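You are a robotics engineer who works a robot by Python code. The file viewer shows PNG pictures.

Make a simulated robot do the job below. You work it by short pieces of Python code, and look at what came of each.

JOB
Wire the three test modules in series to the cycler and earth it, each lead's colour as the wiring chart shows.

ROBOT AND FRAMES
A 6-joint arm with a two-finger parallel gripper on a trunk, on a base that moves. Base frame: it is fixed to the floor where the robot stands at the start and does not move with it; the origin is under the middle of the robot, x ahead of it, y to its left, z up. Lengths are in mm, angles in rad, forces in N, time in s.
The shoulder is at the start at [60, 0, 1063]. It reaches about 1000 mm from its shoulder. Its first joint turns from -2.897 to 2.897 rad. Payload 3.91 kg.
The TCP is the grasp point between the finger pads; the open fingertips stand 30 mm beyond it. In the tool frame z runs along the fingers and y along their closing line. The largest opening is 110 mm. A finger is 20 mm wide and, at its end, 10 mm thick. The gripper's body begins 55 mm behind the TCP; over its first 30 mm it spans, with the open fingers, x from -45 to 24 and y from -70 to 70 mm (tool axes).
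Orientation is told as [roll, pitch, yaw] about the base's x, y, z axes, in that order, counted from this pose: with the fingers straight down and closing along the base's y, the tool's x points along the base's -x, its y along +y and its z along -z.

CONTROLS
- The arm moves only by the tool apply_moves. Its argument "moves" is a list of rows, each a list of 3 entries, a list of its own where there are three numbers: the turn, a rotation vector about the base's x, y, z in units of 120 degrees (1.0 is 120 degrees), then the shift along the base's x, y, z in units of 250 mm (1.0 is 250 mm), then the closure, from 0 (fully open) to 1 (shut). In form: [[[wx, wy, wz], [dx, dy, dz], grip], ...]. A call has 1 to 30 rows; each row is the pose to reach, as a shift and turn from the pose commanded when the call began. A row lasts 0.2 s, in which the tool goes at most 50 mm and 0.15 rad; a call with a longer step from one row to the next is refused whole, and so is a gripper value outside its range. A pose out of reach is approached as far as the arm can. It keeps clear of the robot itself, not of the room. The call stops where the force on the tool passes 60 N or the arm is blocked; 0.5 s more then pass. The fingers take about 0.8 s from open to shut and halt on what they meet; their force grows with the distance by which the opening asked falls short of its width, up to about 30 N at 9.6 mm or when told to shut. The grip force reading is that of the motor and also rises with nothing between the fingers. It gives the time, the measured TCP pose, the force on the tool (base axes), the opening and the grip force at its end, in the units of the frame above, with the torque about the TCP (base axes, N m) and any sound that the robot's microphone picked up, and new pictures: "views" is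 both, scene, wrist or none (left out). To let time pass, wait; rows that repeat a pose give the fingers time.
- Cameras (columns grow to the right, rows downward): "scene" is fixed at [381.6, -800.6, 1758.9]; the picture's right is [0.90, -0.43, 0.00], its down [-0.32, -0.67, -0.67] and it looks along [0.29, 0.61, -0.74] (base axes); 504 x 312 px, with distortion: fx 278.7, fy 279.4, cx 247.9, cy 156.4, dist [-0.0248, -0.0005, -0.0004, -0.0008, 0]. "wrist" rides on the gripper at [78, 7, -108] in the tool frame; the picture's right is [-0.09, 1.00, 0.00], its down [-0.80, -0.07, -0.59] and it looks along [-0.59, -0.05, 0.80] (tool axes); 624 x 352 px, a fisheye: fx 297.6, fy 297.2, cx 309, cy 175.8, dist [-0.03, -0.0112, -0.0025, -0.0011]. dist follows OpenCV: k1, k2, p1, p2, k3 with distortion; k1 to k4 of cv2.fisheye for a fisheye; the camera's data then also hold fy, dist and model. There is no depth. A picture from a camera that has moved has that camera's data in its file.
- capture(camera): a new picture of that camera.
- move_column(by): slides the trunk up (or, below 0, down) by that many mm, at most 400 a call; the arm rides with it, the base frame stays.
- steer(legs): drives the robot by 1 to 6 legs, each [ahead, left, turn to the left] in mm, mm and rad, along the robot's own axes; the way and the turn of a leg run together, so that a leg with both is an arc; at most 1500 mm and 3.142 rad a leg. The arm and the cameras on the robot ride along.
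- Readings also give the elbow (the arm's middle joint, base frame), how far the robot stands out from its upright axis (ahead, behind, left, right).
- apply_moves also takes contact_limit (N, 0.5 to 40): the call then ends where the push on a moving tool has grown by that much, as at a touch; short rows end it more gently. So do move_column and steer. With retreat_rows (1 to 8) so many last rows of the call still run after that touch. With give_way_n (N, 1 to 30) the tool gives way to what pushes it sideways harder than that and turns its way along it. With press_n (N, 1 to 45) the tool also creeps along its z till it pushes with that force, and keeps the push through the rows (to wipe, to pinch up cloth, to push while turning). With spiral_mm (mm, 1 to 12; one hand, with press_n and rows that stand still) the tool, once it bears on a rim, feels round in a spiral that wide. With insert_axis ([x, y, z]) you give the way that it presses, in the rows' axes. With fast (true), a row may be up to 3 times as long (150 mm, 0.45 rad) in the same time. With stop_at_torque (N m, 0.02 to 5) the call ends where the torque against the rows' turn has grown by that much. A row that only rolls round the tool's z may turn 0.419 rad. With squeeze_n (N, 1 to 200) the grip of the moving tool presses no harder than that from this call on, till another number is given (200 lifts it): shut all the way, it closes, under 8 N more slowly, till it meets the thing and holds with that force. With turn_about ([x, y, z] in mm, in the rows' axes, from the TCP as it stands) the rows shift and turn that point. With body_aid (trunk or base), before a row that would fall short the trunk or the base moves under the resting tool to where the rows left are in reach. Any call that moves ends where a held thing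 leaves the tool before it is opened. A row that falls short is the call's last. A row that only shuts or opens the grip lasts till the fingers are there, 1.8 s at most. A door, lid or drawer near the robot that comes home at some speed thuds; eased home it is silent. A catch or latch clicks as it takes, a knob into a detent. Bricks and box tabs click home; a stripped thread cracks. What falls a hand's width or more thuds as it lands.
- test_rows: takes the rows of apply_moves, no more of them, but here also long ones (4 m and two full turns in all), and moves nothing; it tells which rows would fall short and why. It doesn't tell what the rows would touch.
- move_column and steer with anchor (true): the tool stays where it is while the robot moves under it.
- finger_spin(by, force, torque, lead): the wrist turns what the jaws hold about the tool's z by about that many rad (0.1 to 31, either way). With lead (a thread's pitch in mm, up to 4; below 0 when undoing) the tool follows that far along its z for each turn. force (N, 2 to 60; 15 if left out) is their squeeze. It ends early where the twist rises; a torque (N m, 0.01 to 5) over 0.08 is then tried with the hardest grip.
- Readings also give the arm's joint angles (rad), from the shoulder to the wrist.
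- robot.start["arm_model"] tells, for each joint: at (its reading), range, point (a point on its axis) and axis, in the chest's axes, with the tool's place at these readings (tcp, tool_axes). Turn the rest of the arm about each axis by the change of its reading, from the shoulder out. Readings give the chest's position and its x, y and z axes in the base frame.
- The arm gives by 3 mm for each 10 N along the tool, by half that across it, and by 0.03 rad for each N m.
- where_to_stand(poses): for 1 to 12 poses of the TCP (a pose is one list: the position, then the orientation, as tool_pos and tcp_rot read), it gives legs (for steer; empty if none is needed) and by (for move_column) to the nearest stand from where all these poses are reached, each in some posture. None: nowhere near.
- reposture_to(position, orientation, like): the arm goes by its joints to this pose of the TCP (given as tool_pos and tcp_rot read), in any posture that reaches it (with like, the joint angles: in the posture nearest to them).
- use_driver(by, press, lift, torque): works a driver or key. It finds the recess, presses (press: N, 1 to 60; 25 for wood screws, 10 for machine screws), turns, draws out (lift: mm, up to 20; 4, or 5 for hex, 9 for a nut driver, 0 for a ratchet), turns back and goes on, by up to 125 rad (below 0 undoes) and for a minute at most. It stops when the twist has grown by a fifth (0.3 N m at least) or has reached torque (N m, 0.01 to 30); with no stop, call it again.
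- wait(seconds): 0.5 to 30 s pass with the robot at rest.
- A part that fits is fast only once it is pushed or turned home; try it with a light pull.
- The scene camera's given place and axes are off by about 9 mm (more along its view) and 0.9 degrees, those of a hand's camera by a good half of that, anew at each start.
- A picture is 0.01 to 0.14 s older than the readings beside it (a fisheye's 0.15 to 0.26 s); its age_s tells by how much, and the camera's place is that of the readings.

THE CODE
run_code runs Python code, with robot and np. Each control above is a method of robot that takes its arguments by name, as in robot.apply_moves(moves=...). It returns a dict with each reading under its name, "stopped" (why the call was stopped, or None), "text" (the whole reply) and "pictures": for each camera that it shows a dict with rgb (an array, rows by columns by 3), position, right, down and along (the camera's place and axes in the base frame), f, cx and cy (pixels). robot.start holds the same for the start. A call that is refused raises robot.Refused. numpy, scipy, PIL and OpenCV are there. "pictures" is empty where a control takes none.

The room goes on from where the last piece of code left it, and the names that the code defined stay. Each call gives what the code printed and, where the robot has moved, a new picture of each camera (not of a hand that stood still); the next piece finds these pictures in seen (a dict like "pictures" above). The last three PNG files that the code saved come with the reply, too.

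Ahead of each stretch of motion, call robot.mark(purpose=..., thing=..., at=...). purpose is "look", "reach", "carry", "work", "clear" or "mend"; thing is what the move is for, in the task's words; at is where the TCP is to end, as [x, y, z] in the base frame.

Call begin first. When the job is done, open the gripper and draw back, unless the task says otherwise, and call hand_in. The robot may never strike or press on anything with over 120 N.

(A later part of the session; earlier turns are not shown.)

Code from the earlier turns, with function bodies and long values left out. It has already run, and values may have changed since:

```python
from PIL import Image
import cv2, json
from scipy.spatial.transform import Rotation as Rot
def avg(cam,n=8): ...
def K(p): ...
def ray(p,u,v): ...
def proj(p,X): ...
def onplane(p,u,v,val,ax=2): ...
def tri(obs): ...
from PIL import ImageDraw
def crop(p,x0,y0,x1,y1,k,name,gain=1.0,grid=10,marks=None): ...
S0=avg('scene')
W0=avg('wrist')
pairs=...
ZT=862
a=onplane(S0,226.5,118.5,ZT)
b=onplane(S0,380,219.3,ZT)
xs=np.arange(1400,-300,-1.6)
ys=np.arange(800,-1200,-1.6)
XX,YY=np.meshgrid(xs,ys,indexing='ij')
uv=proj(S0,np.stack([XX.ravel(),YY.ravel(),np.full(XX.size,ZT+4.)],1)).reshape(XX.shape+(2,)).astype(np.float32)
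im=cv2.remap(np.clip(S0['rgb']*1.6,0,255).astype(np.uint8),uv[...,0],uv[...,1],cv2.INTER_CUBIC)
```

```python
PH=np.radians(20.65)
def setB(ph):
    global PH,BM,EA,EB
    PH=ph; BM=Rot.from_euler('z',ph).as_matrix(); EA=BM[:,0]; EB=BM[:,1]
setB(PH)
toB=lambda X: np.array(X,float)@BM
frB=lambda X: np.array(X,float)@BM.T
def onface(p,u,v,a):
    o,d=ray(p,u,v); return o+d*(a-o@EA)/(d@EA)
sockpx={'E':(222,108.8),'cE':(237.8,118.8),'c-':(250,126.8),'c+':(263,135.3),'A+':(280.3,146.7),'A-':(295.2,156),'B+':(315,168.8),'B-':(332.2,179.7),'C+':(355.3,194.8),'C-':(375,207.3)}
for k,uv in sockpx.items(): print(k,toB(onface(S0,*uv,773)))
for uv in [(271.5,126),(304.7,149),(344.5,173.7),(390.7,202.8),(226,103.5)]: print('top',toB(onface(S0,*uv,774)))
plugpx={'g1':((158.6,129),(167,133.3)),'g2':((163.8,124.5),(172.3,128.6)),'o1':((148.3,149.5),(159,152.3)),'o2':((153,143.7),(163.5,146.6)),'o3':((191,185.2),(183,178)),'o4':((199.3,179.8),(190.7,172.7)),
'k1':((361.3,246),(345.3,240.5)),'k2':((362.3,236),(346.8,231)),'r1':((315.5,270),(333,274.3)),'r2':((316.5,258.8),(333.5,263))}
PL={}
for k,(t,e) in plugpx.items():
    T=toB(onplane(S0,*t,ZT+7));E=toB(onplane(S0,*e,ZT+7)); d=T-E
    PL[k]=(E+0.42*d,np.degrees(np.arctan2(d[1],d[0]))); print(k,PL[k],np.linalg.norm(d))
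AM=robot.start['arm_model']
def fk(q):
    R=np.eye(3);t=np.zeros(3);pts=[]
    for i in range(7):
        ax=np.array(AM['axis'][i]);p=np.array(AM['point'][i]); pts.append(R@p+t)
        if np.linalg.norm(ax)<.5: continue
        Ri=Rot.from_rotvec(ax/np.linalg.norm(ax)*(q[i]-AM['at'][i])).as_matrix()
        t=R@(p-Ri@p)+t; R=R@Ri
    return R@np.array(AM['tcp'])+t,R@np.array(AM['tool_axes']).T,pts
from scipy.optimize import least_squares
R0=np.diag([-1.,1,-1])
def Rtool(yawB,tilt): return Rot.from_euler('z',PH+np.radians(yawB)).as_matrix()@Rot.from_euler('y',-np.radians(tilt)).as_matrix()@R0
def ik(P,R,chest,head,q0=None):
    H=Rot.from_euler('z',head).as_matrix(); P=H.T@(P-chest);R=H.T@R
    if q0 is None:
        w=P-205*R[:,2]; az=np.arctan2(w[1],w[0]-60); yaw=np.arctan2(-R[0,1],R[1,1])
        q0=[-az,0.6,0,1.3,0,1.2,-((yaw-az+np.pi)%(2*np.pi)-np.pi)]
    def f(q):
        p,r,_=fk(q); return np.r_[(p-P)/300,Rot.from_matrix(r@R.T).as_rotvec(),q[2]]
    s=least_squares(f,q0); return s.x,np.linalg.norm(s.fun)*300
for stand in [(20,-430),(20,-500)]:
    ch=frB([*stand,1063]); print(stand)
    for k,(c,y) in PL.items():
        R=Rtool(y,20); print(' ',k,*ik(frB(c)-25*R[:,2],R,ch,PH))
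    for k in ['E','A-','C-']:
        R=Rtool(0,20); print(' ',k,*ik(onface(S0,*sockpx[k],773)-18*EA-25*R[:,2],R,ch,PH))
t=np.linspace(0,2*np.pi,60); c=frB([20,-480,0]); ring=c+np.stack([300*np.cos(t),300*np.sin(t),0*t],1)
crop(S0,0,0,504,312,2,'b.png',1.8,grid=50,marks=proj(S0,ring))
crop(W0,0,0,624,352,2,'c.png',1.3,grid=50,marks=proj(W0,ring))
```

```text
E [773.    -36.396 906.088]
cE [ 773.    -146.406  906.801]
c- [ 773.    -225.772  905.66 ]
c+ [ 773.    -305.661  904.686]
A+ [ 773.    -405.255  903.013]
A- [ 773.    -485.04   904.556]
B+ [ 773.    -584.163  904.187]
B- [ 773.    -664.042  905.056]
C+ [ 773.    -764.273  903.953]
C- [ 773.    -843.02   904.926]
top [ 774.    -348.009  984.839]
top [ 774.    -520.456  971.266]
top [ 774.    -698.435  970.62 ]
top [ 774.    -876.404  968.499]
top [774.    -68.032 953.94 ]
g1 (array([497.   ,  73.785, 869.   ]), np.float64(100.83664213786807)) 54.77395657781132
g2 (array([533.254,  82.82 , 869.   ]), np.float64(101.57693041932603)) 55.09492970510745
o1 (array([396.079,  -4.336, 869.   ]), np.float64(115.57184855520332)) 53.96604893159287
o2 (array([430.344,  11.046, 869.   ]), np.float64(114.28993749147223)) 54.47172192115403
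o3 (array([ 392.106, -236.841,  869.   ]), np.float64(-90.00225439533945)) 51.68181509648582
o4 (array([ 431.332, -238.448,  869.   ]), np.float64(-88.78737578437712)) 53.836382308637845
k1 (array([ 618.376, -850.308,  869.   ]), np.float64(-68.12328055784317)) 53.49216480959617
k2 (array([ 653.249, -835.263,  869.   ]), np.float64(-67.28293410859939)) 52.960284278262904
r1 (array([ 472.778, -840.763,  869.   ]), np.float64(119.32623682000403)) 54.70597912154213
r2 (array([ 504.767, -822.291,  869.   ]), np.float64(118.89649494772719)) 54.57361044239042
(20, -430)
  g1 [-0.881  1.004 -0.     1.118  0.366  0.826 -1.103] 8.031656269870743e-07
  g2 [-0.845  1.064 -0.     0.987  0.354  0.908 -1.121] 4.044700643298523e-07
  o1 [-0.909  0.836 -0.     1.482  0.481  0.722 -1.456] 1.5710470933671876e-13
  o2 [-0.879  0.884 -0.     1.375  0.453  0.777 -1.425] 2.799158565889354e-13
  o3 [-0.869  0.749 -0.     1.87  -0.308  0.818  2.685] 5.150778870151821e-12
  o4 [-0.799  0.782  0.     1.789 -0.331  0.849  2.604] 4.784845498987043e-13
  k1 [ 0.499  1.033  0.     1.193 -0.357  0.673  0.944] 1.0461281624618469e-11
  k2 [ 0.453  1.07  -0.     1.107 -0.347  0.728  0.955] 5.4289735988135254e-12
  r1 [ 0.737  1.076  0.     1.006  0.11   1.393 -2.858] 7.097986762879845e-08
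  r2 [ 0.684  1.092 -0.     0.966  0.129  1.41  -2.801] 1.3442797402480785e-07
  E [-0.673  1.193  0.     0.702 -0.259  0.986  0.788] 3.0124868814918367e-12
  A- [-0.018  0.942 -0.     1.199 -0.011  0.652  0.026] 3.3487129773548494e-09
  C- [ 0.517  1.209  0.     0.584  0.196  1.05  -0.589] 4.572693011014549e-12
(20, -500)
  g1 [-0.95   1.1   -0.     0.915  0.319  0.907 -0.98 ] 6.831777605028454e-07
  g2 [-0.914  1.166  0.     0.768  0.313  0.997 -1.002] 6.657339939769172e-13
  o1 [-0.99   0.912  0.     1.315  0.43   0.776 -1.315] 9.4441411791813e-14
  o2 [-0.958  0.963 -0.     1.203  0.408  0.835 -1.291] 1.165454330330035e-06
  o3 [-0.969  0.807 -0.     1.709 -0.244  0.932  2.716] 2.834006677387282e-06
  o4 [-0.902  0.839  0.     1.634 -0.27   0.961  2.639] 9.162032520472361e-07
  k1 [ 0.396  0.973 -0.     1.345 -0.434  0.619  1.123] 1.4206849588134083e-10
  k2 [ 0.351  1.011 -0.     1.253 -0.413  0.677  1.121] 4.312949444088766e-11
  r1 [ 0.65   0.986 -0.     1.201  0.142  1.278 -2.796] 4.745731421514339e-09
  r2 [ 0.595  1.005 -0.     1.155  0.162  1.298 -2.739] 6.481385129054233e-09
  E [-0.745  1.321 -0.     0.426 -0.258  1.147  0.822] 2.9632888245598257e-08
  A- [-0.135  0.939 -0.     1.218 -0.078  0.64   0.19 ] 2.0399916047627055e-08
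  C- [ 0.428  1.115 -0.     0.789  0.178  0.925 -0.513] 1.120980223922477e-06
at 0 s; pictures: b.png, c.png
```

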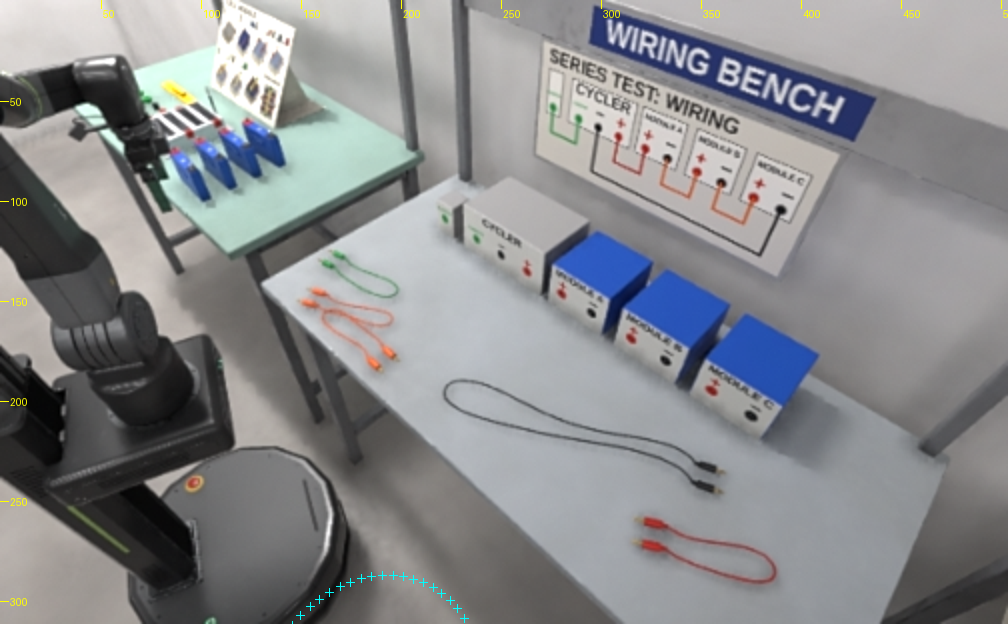

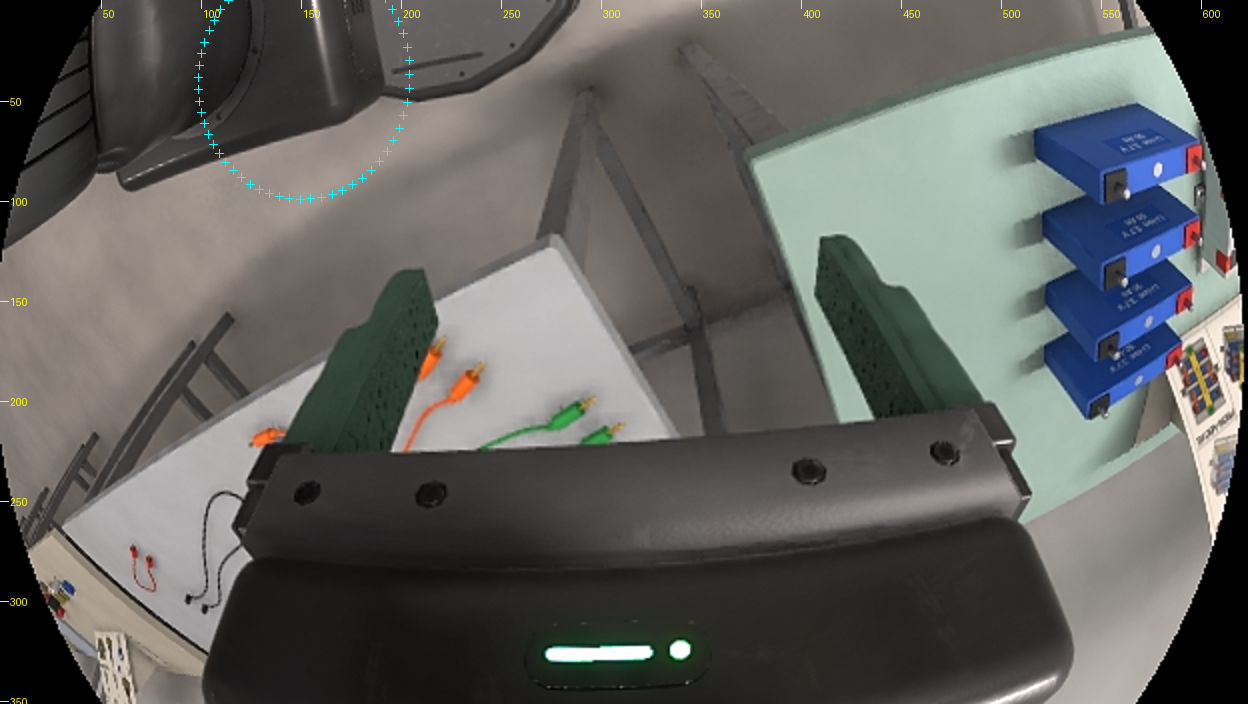

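```python
D=frB([28,-440,0])[:2]; th=PH
V=np.array([[np.sin(th),-(1-np.cos(th))],[1-np.cos(th),np.sin(th)]])/th
leg=np.linalg.solve(V,D); print(D,leg)
robot.mark(purpose='reach',thing='black lead',at=[float(x) for x in frB([28+183,-440+306,1131])])
r=robot.steer(legs=[[float(leg[0]),float(leg[1]),float(th)]])
print(r['text']); LAST=r
```

```text
[ 181.371 -401.857] [ 106.987 -430.181]
time: 2.8
tool_pos: [247.9, -58.8, 1129.7]
tcp_rot: [-0.001, 0.001, 0.358]
ft_force: [0.2, 0.1, 0.0]
moment: [-0.03, -0.01, -0.02]
width: 109.9
gripper_force: 0.0
joint angles: [-1.386, 0.105, 0.0, 1.782, 0.0, 1.255, 1.386]
elbow: [243.1, -393.8, 1494.5]
trunk travel left (down, up): [-478.0, 62.0]
robot x, y, heading: [184.9, -409.3, 0.356]
stands out: [280.0, 280.0, 376.0, 280.0]
chest position: [183.4, -409.7, 1063.8]
chest axes: [[0.9365, 0.3506, 0.0004], [-0.3506, 0.9365, -0.0011], [-0.0008, 0.0009, 1.0]]
at 3 s; pictures: scene, wrist
```

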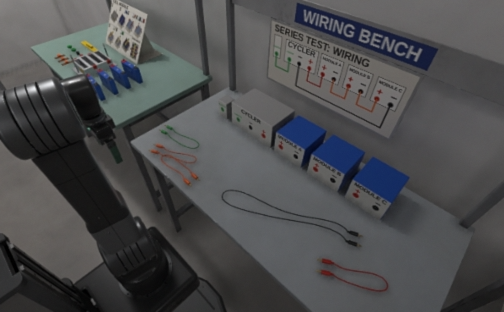

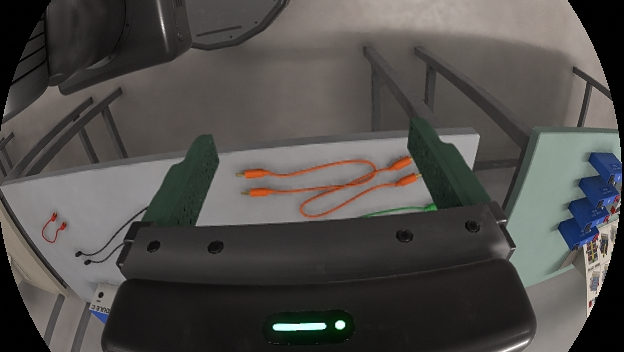

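```python
def Rof(r): return Rot.from_euler('xyz',r['tcp_rot']).as_matrix()@R0
VIEWS={}
def snap(name,n=8):
    rs=[robot.capture(camera='wrist') for i in range(n)]
    ps=[r['pictures']['wrist'] for r in rs]
    p=dict(ps[-1]); p['rgb']=np.mean([np.asarray(q['rgb'],float) for q in ps],0)
    r=rs[-1] if 'tool_pos' in rs[-1] else LAST
    p['P']=np.array(r['tool_pos']);p['R']=Rof(r);p['q']=r['joint angles'];p['w']=r['width']
    VIEWS[name]=p; return p
print(robot.capture(camera='wrist')['text'])
W0['P']=np.array(robot.start['tool_pos']);W0['R']=Rof(robot.start);VIEWS['0']=W0
W1=snap('1')
for p in (W0,W1): print((p['position']-p['P'])@p['R'],p['right']@p['R'],p['down']@p['R'],p['along']@p['R'])
crop(W1,225,140,440,225,6,'a.png',1.3)
crop(W1,0,170,160,330,6,'b.png',1.3)
crop(W1,380,100,520,230,7,'c.png',1.6)
```

```text
taken
[  78.186    5.162 -108.389] [-0.09   0.996 -0.003] [-0.801 -0.074 -0.594] [-0.591 -0.051  0.805]
[  78.615    6.09  -110.728] [-0.088  0.996 -0.001] [-0.8   -0.071 -0.596] [-0.594 -0.052  0.803]
at 3 s; pictures: a.png, b.png, c.png
```

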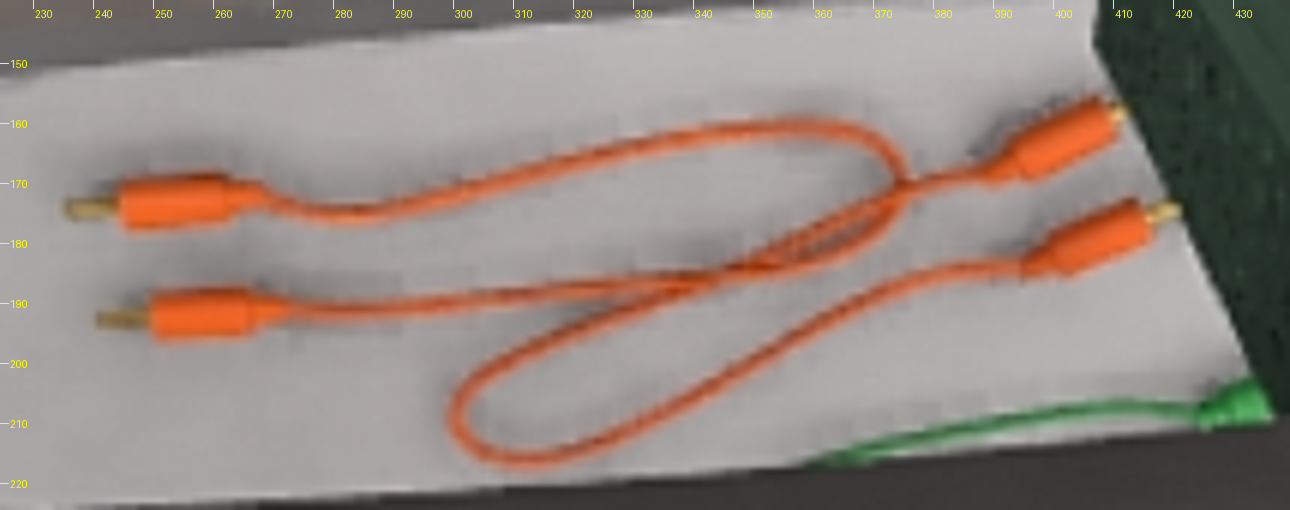

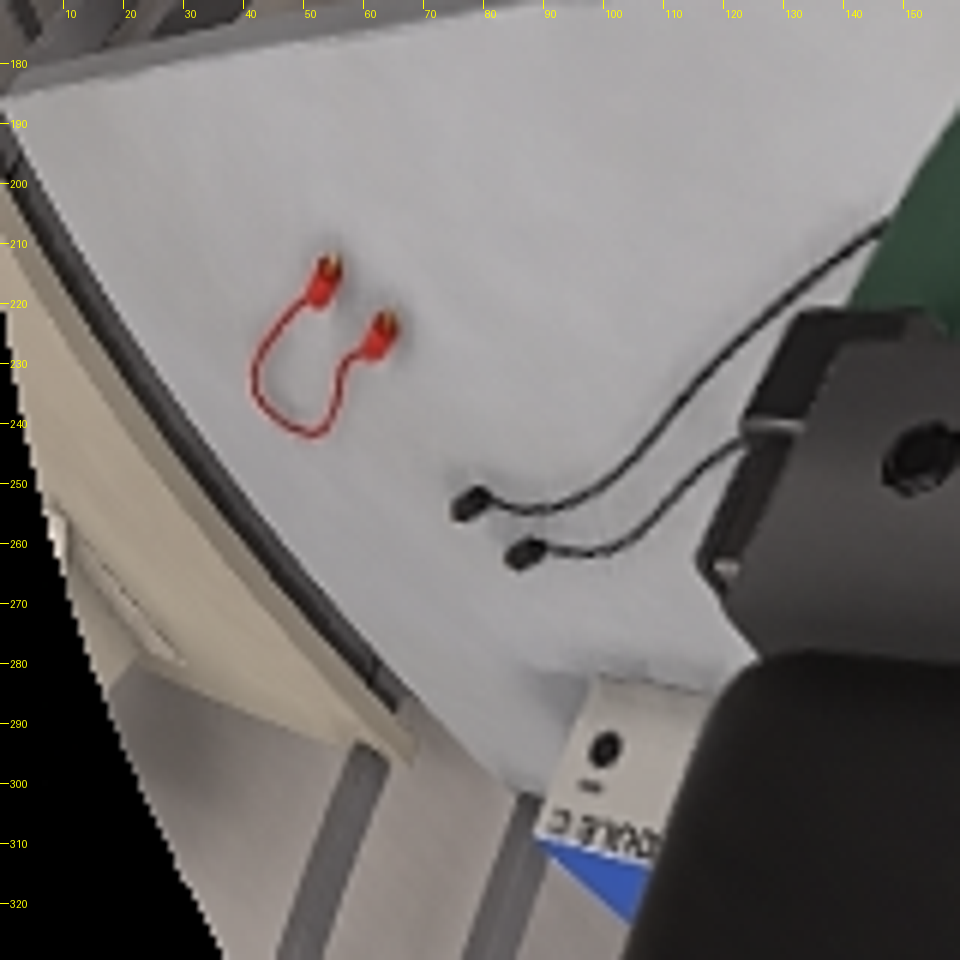

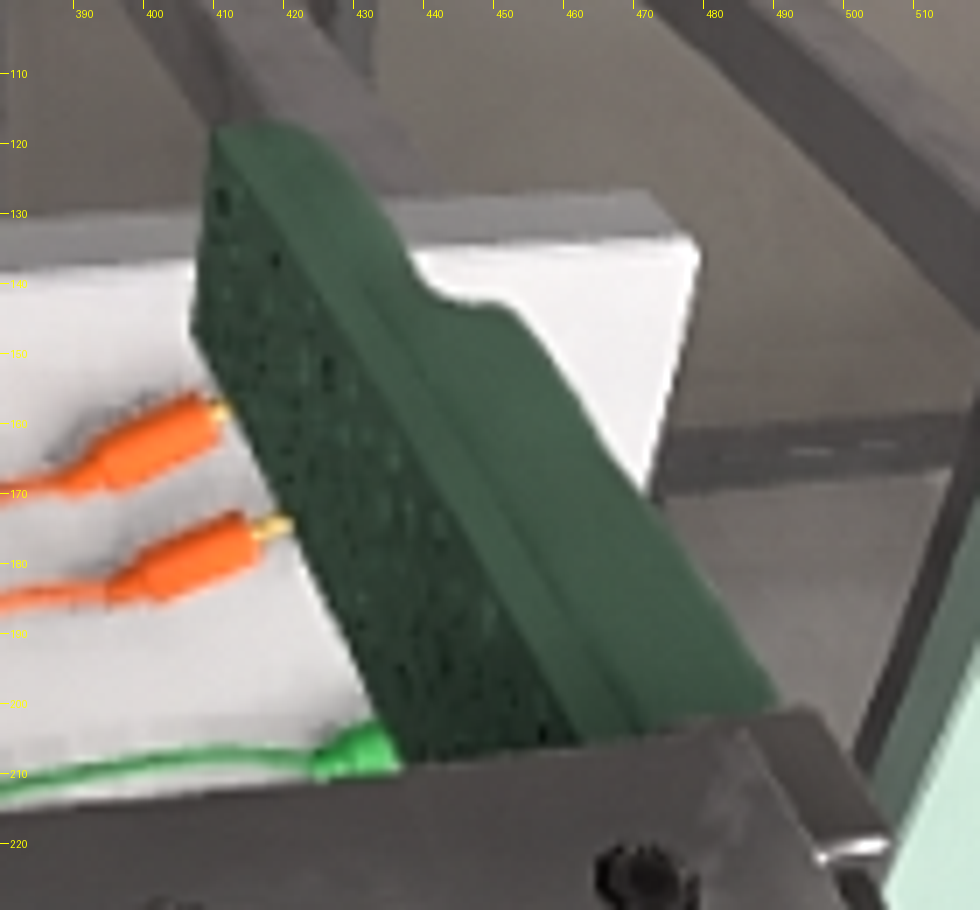

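```python
for p in (W0,W1): print(p['position'],*[np.round(p[k],4).tolist() for k in('right','down','along')])
print(seen['wrist']['position'])
CT=np.array([78.3,6.5,-108.6]); 
a_=np.array([-0.5925,-0.052,0.804]);a_/=np.linalg.norm(a_); r_=np.array([-0.089,0.996,-0.001]);r_-=a_*(a_@r_);r_/=np.linalg.norm(r_); CR=np.stack([r_,np.cross(a_,r_),a_],1)
TC=dict(W1);TC.update(position=CT,right=CR[:,0],down=CR[:,1],along=CR[:,2])
print('right finger',[onplane(TC,*uv,55,1) for uv in [(410,118),(407,147),(433,202),(463,205)]])
print('left finger',[onplane(TC,*uv,-55,1) for uv in [(211,133.7),(219,162),(195,225)]])
print(tri([(W0,276,123),(W1,478.5,134)]),tri([(W0,276,123),(W1,478.5,134),(S0,130,141.5)]))
print(tri([(W0,236,188),(W1,414.5,176.3)]))
print(toB(tri([(S0,375,207.3),(W1,100.2,294.2)])[0]))
for uv in [(235,174.2),(244.3,173.7),(262,172),(268.5,171.8),(253,168.7),(253.6,177)]: print(toB(onplane(W1,*uv,869)))
crop(W1,320,155,395,200,16,'a.png',1.3)
```

```text
[ 104.4  311.3 1239.2] [0.089, 0.996, 0.0009] [0.8009, -0.0721, 0.5945] [0.5923, -0.0521, -0.804]
[ 172.2  -80.5 1240.5] [-0.2667, 0.9638, -0.0002] [0.7743, 0.2145, 0.5954] [0.5739, 0.1587, -0.8035]
[ 172.2  -80.5 1240.5]
right finger [array([ 8.946, 55.   , 31.229]), array([-9.839, 55.   , 31.884]), array([-10.589,  55.   , -14.771]), array([  9.49 ,  55.   , -39.194])]
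left finger [array([  7.705, -55.   ,  33.784]), array([-11.453, -55.   ,  33.492]), array([-12.477, -55.   , -17.645])]
(array([290.837, 246.8  , 850.757]), [np.float64(0.08292557032875249), np.float64(0.08292557032860563)]) (array([286.408, 246.406, 860.571]), [np.float64(2.0038669766776795), np.float64(6.528004528691583), np.float64(5.39989807775765)])
(array([396.753, 163.559, 861.876]), [np.float64(0.06624424750016998), np.float64(0.06624424750005392)])
[ 769.68  -842.66   911.505]
[ 393.21  -277.371  869.   ]
[ 393.645 -261.937  869.   ]
[ 393.011 -233.01   869.   ]
[ 393.574 -222.744  869.   ]
[ 385.479 -245.995  869.   ]
[ 401.386 -248.27   869.   ]
at 3 s; pictures: a.png
```

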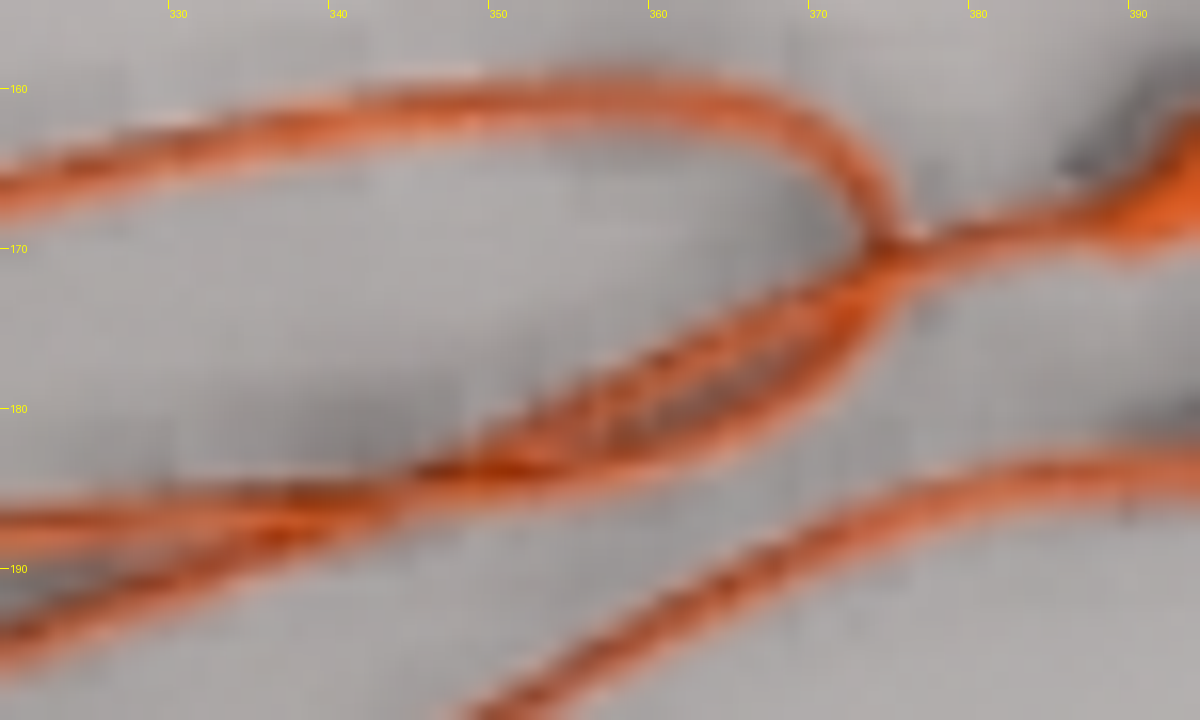

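```python
from scipy.interpolate import PchipInterpolator, BSpline
from scipy.spatial.transform import Slerp
TILT=18
ST={'P':np.array(LAST['tool_pos'],float),'R':Rof(LAST),'g':0.0}
LOG=[]
def gw(w): return float(np.clip(1-w/110,0,1))
def yawtilt(R):
    y=toB(R[:,1]); return np.degrees(np.arctan2(-y[0],y[1])),np.degrees(np.arcsin(-R[2,0]))
def show(r):
    print('t',r['time'],'B',toB(r['tool_pos']).round(1),'yaw/tilt',np.round(yawtilt(Rof(r)),1),'F(B)',toB(r['ft_force']).round(1),'M',toB(r['moment']).round(2),'w',r['width'],r['gripper_force'],'stop',r['stopped'],'err',toB(np.array(r['tool_pos'])-ST['P']).round(1))
    known=('time','tool_pos','tcp_rot','ft_force','moment','width','gripper_force','elbow','trunk travel','robot x','stands out','chest')
    for l in r['text'].split('\n'):
        if not l.startswith(known): print('   ',l)
def mkrows(poses):
    return [[(Rot.from_matrix(R@ST['R'].T).as_rotvec()/np.radians(120)).tolist(),((P-ST['P'])/250).tolist(),float(g)] for P,R,g in poses]
def send(poses,**kw):
    global LAST
    r=robot.apply_moves(moves=mkrows(poses),**kw); LAST=r; LOG.append(r)
    P,R,g=poses[-1]
    if r['stopped'] or 'press_n' in kw or 'give_way_n' in kw:
        ST.update(P=np.array(r['tool_pos'],float),g=g)
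        if Rot.from_matrix(Rof(r)@R.T).magnitude()>0.03: ST['R']=Rof(r)
        else: ST['R']=R
    else: ST.update(P=P,R=R,g=g)
    show(r); return r
def plan(pts,yaw,tilt=None,g=None,v=42,w=0.135,rot=(0,1),gs=(0,1),yaw0=None,nmin=3):
    # pts: control points (bench frame) of a flowing path, the last is the end
    if tilt is None: tilt=TILT
    if g is None: g=ST['g']
    C=np.vstack([toB(ST['P'])]+[np.array(p,float) for p in pts]); k=min(2,len(C)-1)
    kn=np.r_[[0]*k,np.linspace(0,1,len(C)-k+1),[1]*k]; X=BSpline(kn,C,k)(np.linspace(0,1,600))
    s=np.r_[0,np.cumsum(np.linalg.norm(np.diff(X,axis=0),axis=1))]; u=s/s[-1]
    y0,t0=yawtilt(ST['R'])
    if yaw0 is not None: y0=y0+360*round((yaw0-y0)/360)
    ramp=lambda u,ab: np.clip((u-ab[0])/(ab[1]-ab[0]),0,1)
    fr=ramp(u,rot); fr=0.6*fr+0.4*fr*fr*(3-2*fr); ang=np.radians(np.hypot(yaw-y0,tilt-t0))
    c=np.r_[0,np.cumsum(((np.diff(s)/v)**4+(np.diff(fr)*ang/w)**4)**.25)]
    n=max(nmin,int(np.ceil(c[-1]+2)))
    sp=np.minimum(1,np.minimum(np.arange(1,n+1),np.arange(n,0,-1))/3); cc=np.cumsum(sp)/sp.sum()*c[-1]
    out=[]
    for ci in cc:
        P=np.array([np.interp(ci,c,X[:,j]) for j in range(3)]); f=np.interp(ci,c,fr); ui=np.interp(ci,c,u)
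        out.append((frB(P),Rtool(y0+(yaw-y0)*f,t0+(tilt-t0)*f),ST['g']+(g-ST['g'])*float(ramp(ui,gs))))
    return out
def check(poses):
    q=np.array(LAST['joint angles']);ch=np.array(LAST['chest position']);h=LAST['robot x, y, heading'][2];Q=[];E=[]
    for P,R,g in poses:
        q,e=ik(P,R,ch,h,q);Q.append(q);E.append(e)
    Q=np.array(Q);rg=np.array(AM['range']);m=np.minimum(Q-rg[:,0],rg[:,1]-Q).min(0);m[2]=9
    ok=max(E)<0.5 and m.min()>0.03
    if not ok: print('CHECK',max(E),m)
    return ok,Q
def go(pts,yaw,kw={},**a):
    ps=plan(pts,yaw,**a); ok,Q=check(ps); assert ok
    for i in range(0,len(ps),30):
        r=send(ps[i:i+30],**kw)
        if r['stopped']: break
    return r
def mark(p,t,B): robot.mark(purpose=p,thing=t,at=[float(x) for x in frB(B)])
def dirv(yaw): return np.array([np.cos(np.radians(yaw)),np.sin(np.radians(yaw)),0])
ZG=26.3
def tcp_for(c,yaw): return np.array(c,float)-ZG*toB(Rtool(yaw,TILT)[:,2])
c,y=PL['k2']; T=tcp_for(c,y)
mark('reach','black lead',T)
r=go([[450,-280,1110],[570,-520,1040]],-22,g=gw(60))
W2=snap('2')
crop(W2,0,0,624,260,2,'a.png',1.3,grid=50)
```

```text
t 7.0 B [ 571.5 -521.2 1042.4] yaw/tilt [-21.9  18. ] F(B) [-0.1 -0.1 -0.5] M [ 0.    0.01 -0.02] w 60.8 0.2 stop None err [ 1.5 -1.2  2.4]
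    joint angles: [-0.037, 0.459, 0.0, 1.71, -0.197, 0.696, 0.55]
    joints allow a turn about the tool's z of: [2.443, -3.491]
at 7 s; pictures: scene, wrist, a.png
```

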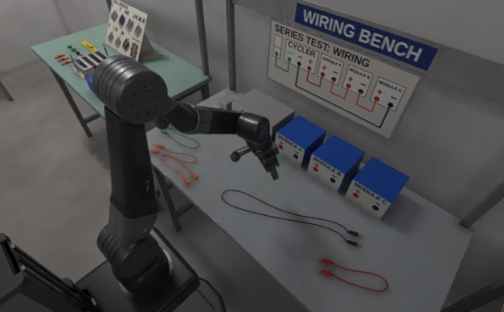

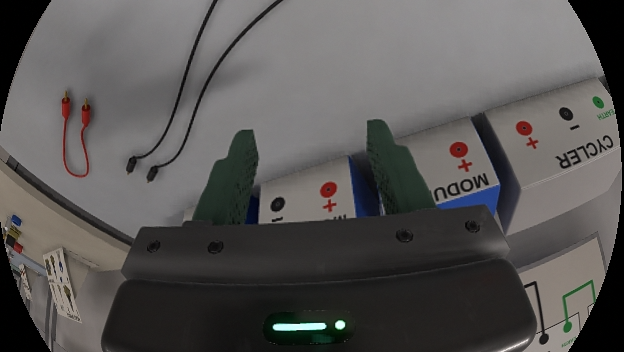

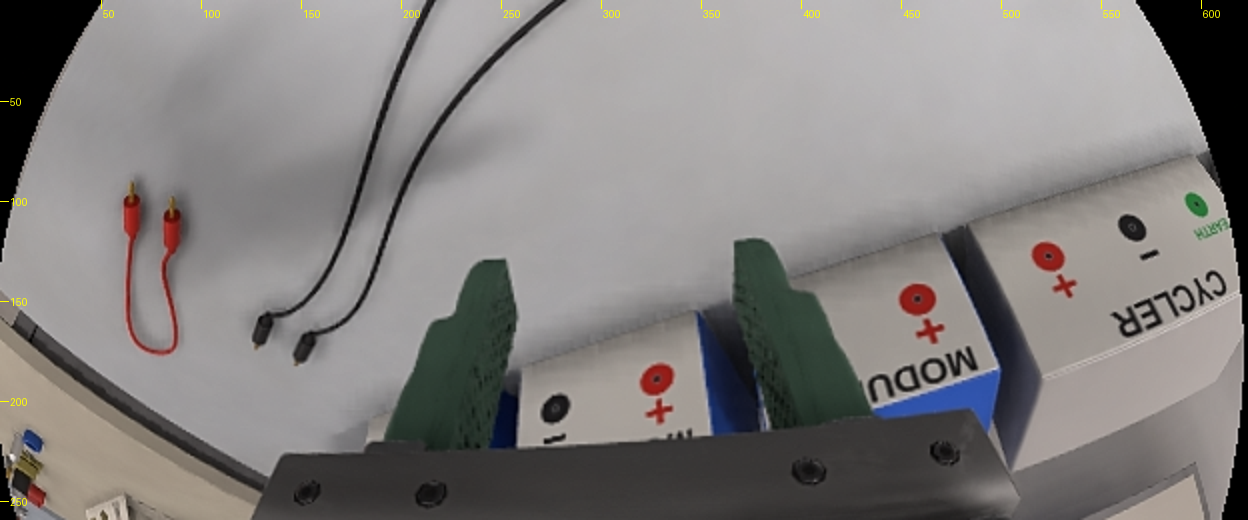

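```python
print(toB(tri([(S0,362.3,236),(W2,147,181.5)])[0]),toB(tri([(S0,316.5,258.8),(W2,85,97.5)])[0]))
r=go([[635,-760,990],T+[0,0,50]],y,g=gw(29))
W3=snap('3')
crop(W3,220,70,400,225,7,'a.png',1.3)
crop(W2,250,110,510,225,5,'b.png',1.3)
crop(W2,50,75,190,195,8,'c.png',1.3)
```

```text
[ 669.426 -863.284  869.386] [ 495.185 -795.637  869.198]
t 10.4 B [ 650.8 -830.9  947.4] yaw/tilt [-67.5  18. ] F(B) [ 0.2 -0.3 -0.4] M [ 0.01 -0.   -0.01] w 29.7 0.0 stop None err [ 0.7 -3.1  3.4]
    joint angles: [0.438, 0.965, 0.0, 1.122, -0.286, 0.836, 0.908]
    joints allow a turn about the tool's z of: [2.094, -3.84]
at 10 s; pictures: scene, wrist, a.png, b.png, c.png
```

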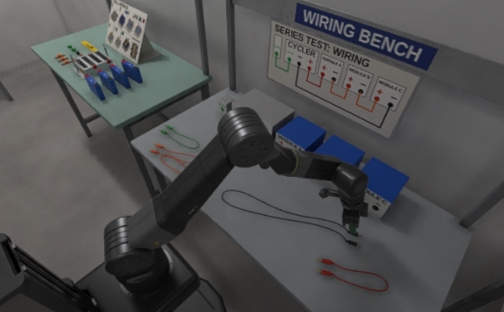

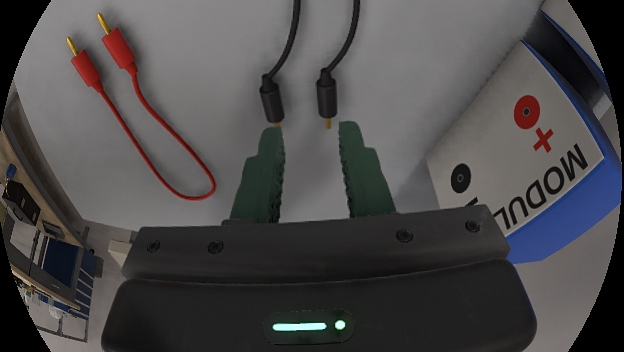

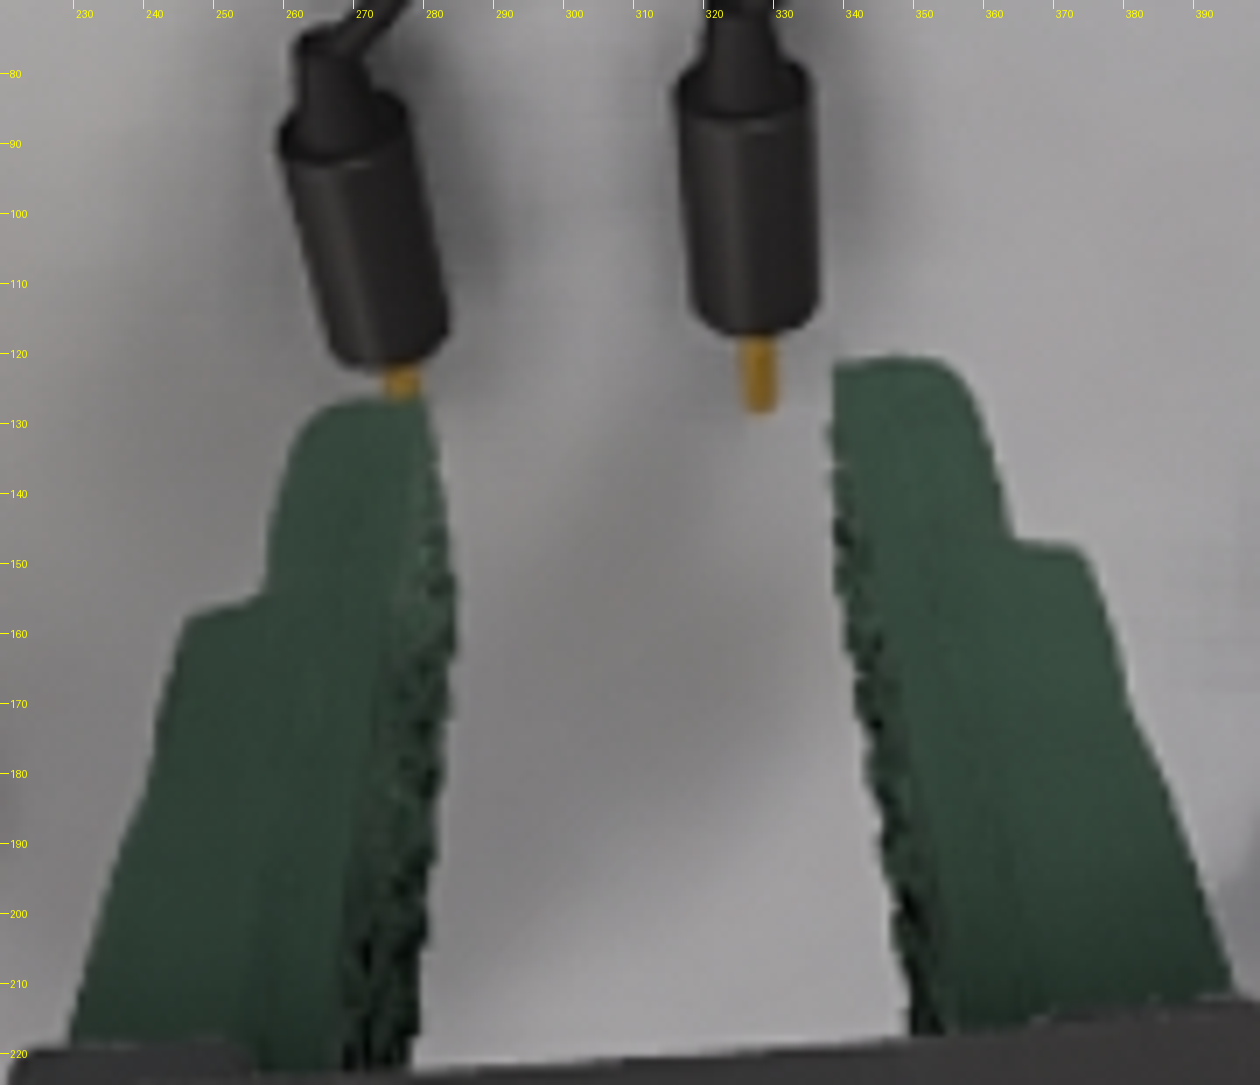

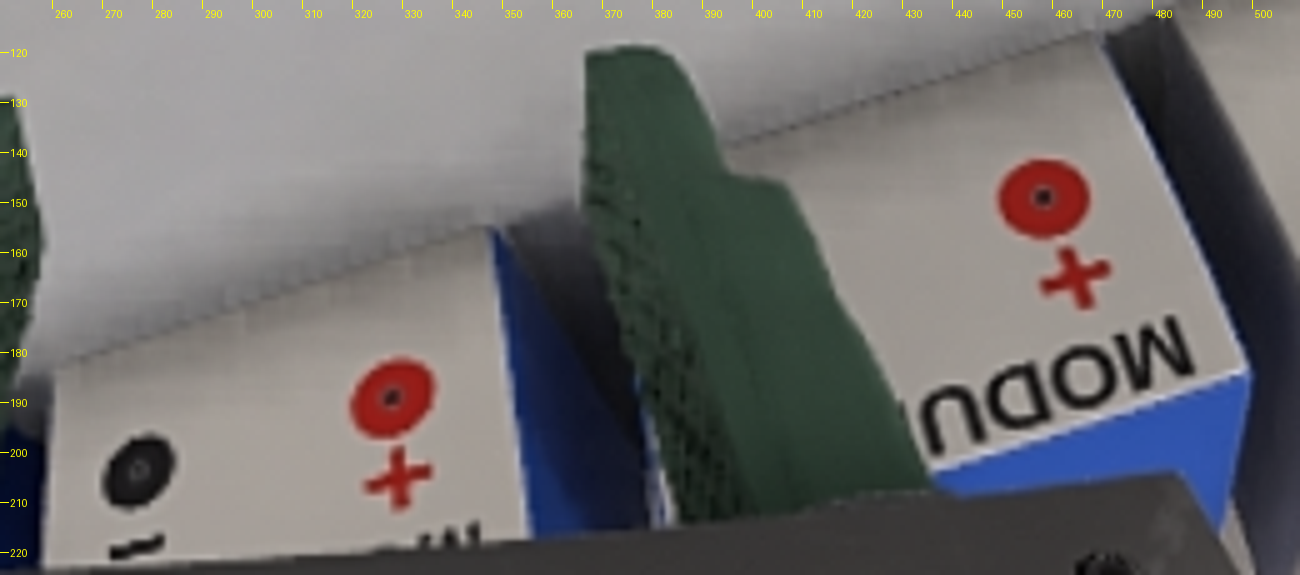

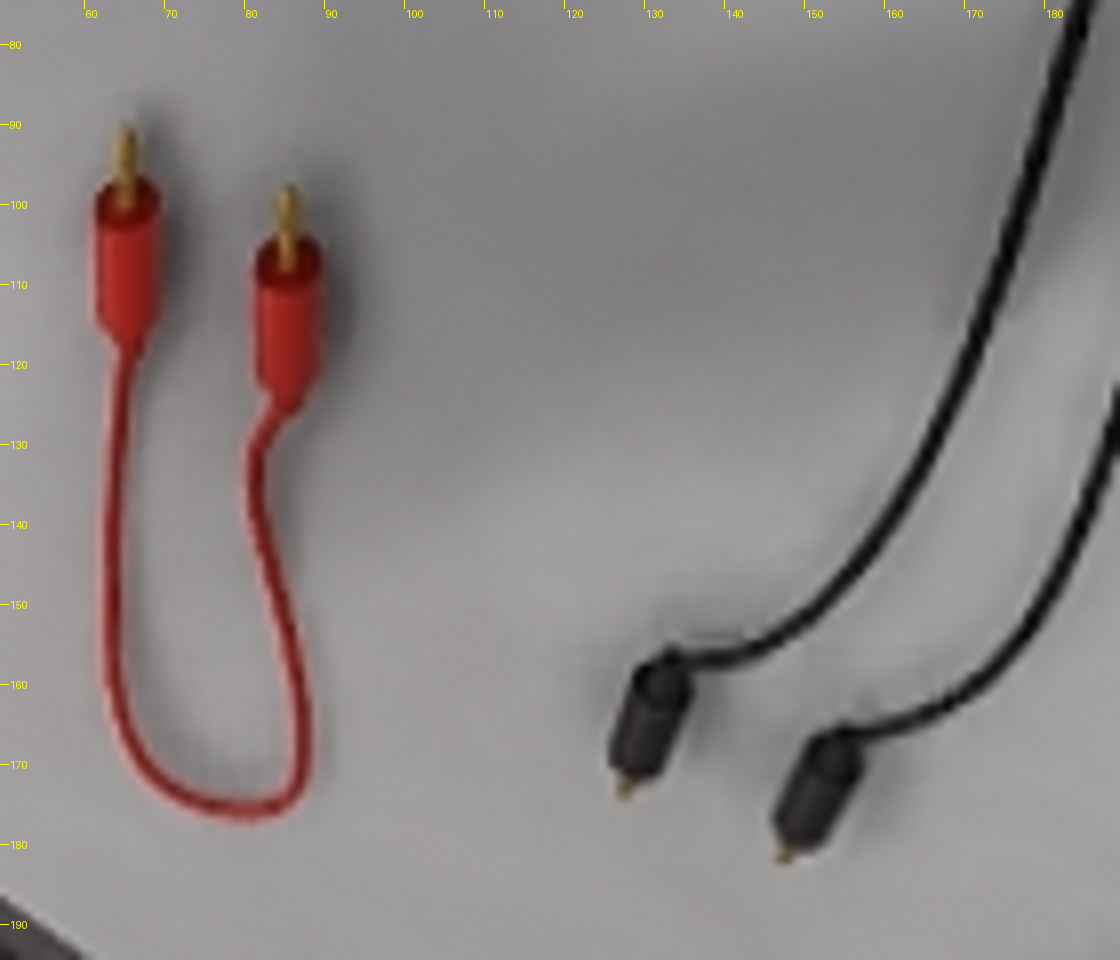

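```python
from scipy import ndimage as ndi
def rectify(p,O,U,V,hu,hv,res):
    us=np.arange(-hu,hu+1e-6,res);vs=np.arange(-hv,hv+1e-6,res);UU,VV=np.meshgrid(us,vs)
    uv=proj(p,O+UU.reshape(-1,1)*U+VV.reshape(-1,1)*V).reshape(UU.shape+(2,)).astype(np.float32)
    return cv2.remap(p['rgb'].astype(np.float32),uv[...,0],uv[...,1],cv2.INTER_CUBIC),UU,VV
def find_sock(p,uv,a=773):
    O=onface(p,*uv,a); im,UU,VV=rectify(p,O,EB,np.array([0,0,1.]),22,22,0.2)
    g=im[...,2]; r=np.hypot(UU,VV); th=(np.median(g[(r>4)&(r<8)])+np.percentile(g[(r>16)&(r<21)],60))/2
    m=ndi.binary_fill_holes(g<th); m=ndi.binary_opening(m,np.hypot(*np.mgrid[-14:15,-14:15])<=14); L,n=ndi.label(m); m=L==L[len(L)//2,len(L)//2]
    X=O+UU[m].mean()*EB+[0,0,VV[m].mean()]
    return proj(p,X)[0],2*UU[m].std(),2*VV[m].std()
VIEWS['S']=S0
OBS={}
for k,uv in sockpx.items():
    o=find_sock(S0,uv); OBS['S',k]=o[0]; print('S',k,uv,*o)
for v,k,uv in [('1','C-',(100.2,294.2)),('2','B-',(277.3,203.5)),('2','B+',(328,189)),('2','A+',(458.3,149)),('2','c+',(523.5,127.5)),('2','c-',(565.5,113.5)),('2','cE',(598,102)),('3','C+',(526,111)),('3','C-',(460,178))]:
    o=find_sock(VIEWS[v],uv); OBS[v,k]=o[0]; print(v,k,uv,*o)
crop(W3,50,0,170,110,9,'a.png',1.3)
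crop(W3,410,20,624,260,4,'b.png',1.6)
print(W2['position'],W3['position'])
for p in (W0,W1,W2,W3): print((p['position']-p['P'])@p['R'],p['right']@p['R'],p['down']@p['R'],p['along']@p['R'])
```

```text
S E (222, 108.8) [222.057 108.985] 10.824239806730702 11.920602869141414
S cE (237.8, 118.8) [237.833 119.137] 10.804767681597355 11.756093142414239
S c- (250, 126.8) [250.068 127.04 ] 10.550964058115058 11.70249983577839
S c+ (263, 135.3) [263.052 135.266] 11.265138828280488 12.329968576945747
S A+ (280.3, 146.7) [280.34  146.429] 11.442066141330331 12.23830032960924
S A- (295.2, 156) [295.287 156.101] 11.050845730079738 11.296887740151014
S B+ (315, 168.8) [315.061 168.809] 11.15049605776675 12.063734626612245
S B- (332.2, 179.7) [332.26 179.93] 11.380773523438474 11.561237216024763
S C+ (355.3, 194.8) [355.29  194.804] 11.278100797066257 11.545229018795268
S C- (375, 207.3) [375.035 207.536] 11.418214518244849 11.733470412657685
1 C- (100.2, 294.2) [100.409 294.47 ] 11.764523997854493 11.726543460190493
2 B- (277.3, 203.5) [277.165 203.928] 11.730751078411705 11.321768974622124
2 B+ (328, 189) [327.984 189.199] 11.681451287520913 11.523267586610919
2 A+ (458.3, 149) [458.326 149.145] 11.678163244310657 11.63313103589474
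2 c+ (523.5, 127.5) [523.675 127.772] 11.602387896358195 11.67623087984799
2 c- (565.5, 113.5) [565.716 113.368] 11.63190778585097 11.735318181200084
2 cE (598, 102) [597.839 101.873] 11.558887699901726 11.649132578739883
3 C+ (526, 111) [526.183 111.462] 11.131913200001312 11.05054620167457
3 C- (460, 178) [460.092 177.831] 11.021955178143626 11.07323673937731
[ 611.1 -278.6 1120.4] [ 832.4 -464.5 1025.9]
[  78.186    5.162 -108.389] [-0.09   0.996 -0.003] [-0.801 -0.074 -0.594] [-0.591 -0.051  0.805]
[  78.615    6.09  -110.728] [-0.088  0.996 -0.001] [-0.8   -0.071 -0.596] [-0.594 -0.052  0.803]
[  78.282    5.126 -107.442] [-0.088  0.996  0.001] [-0.804 -0.071 -0.591] [-0.589 -0.053  0.807]
[  78.855    6.187 -108.27 ] [-0.087  0.996 -0.002] [-0.801 -0.071 -0.594] [-0.592 -0.05   0.805]
at 10 s; pictures: a.png, b.png
```

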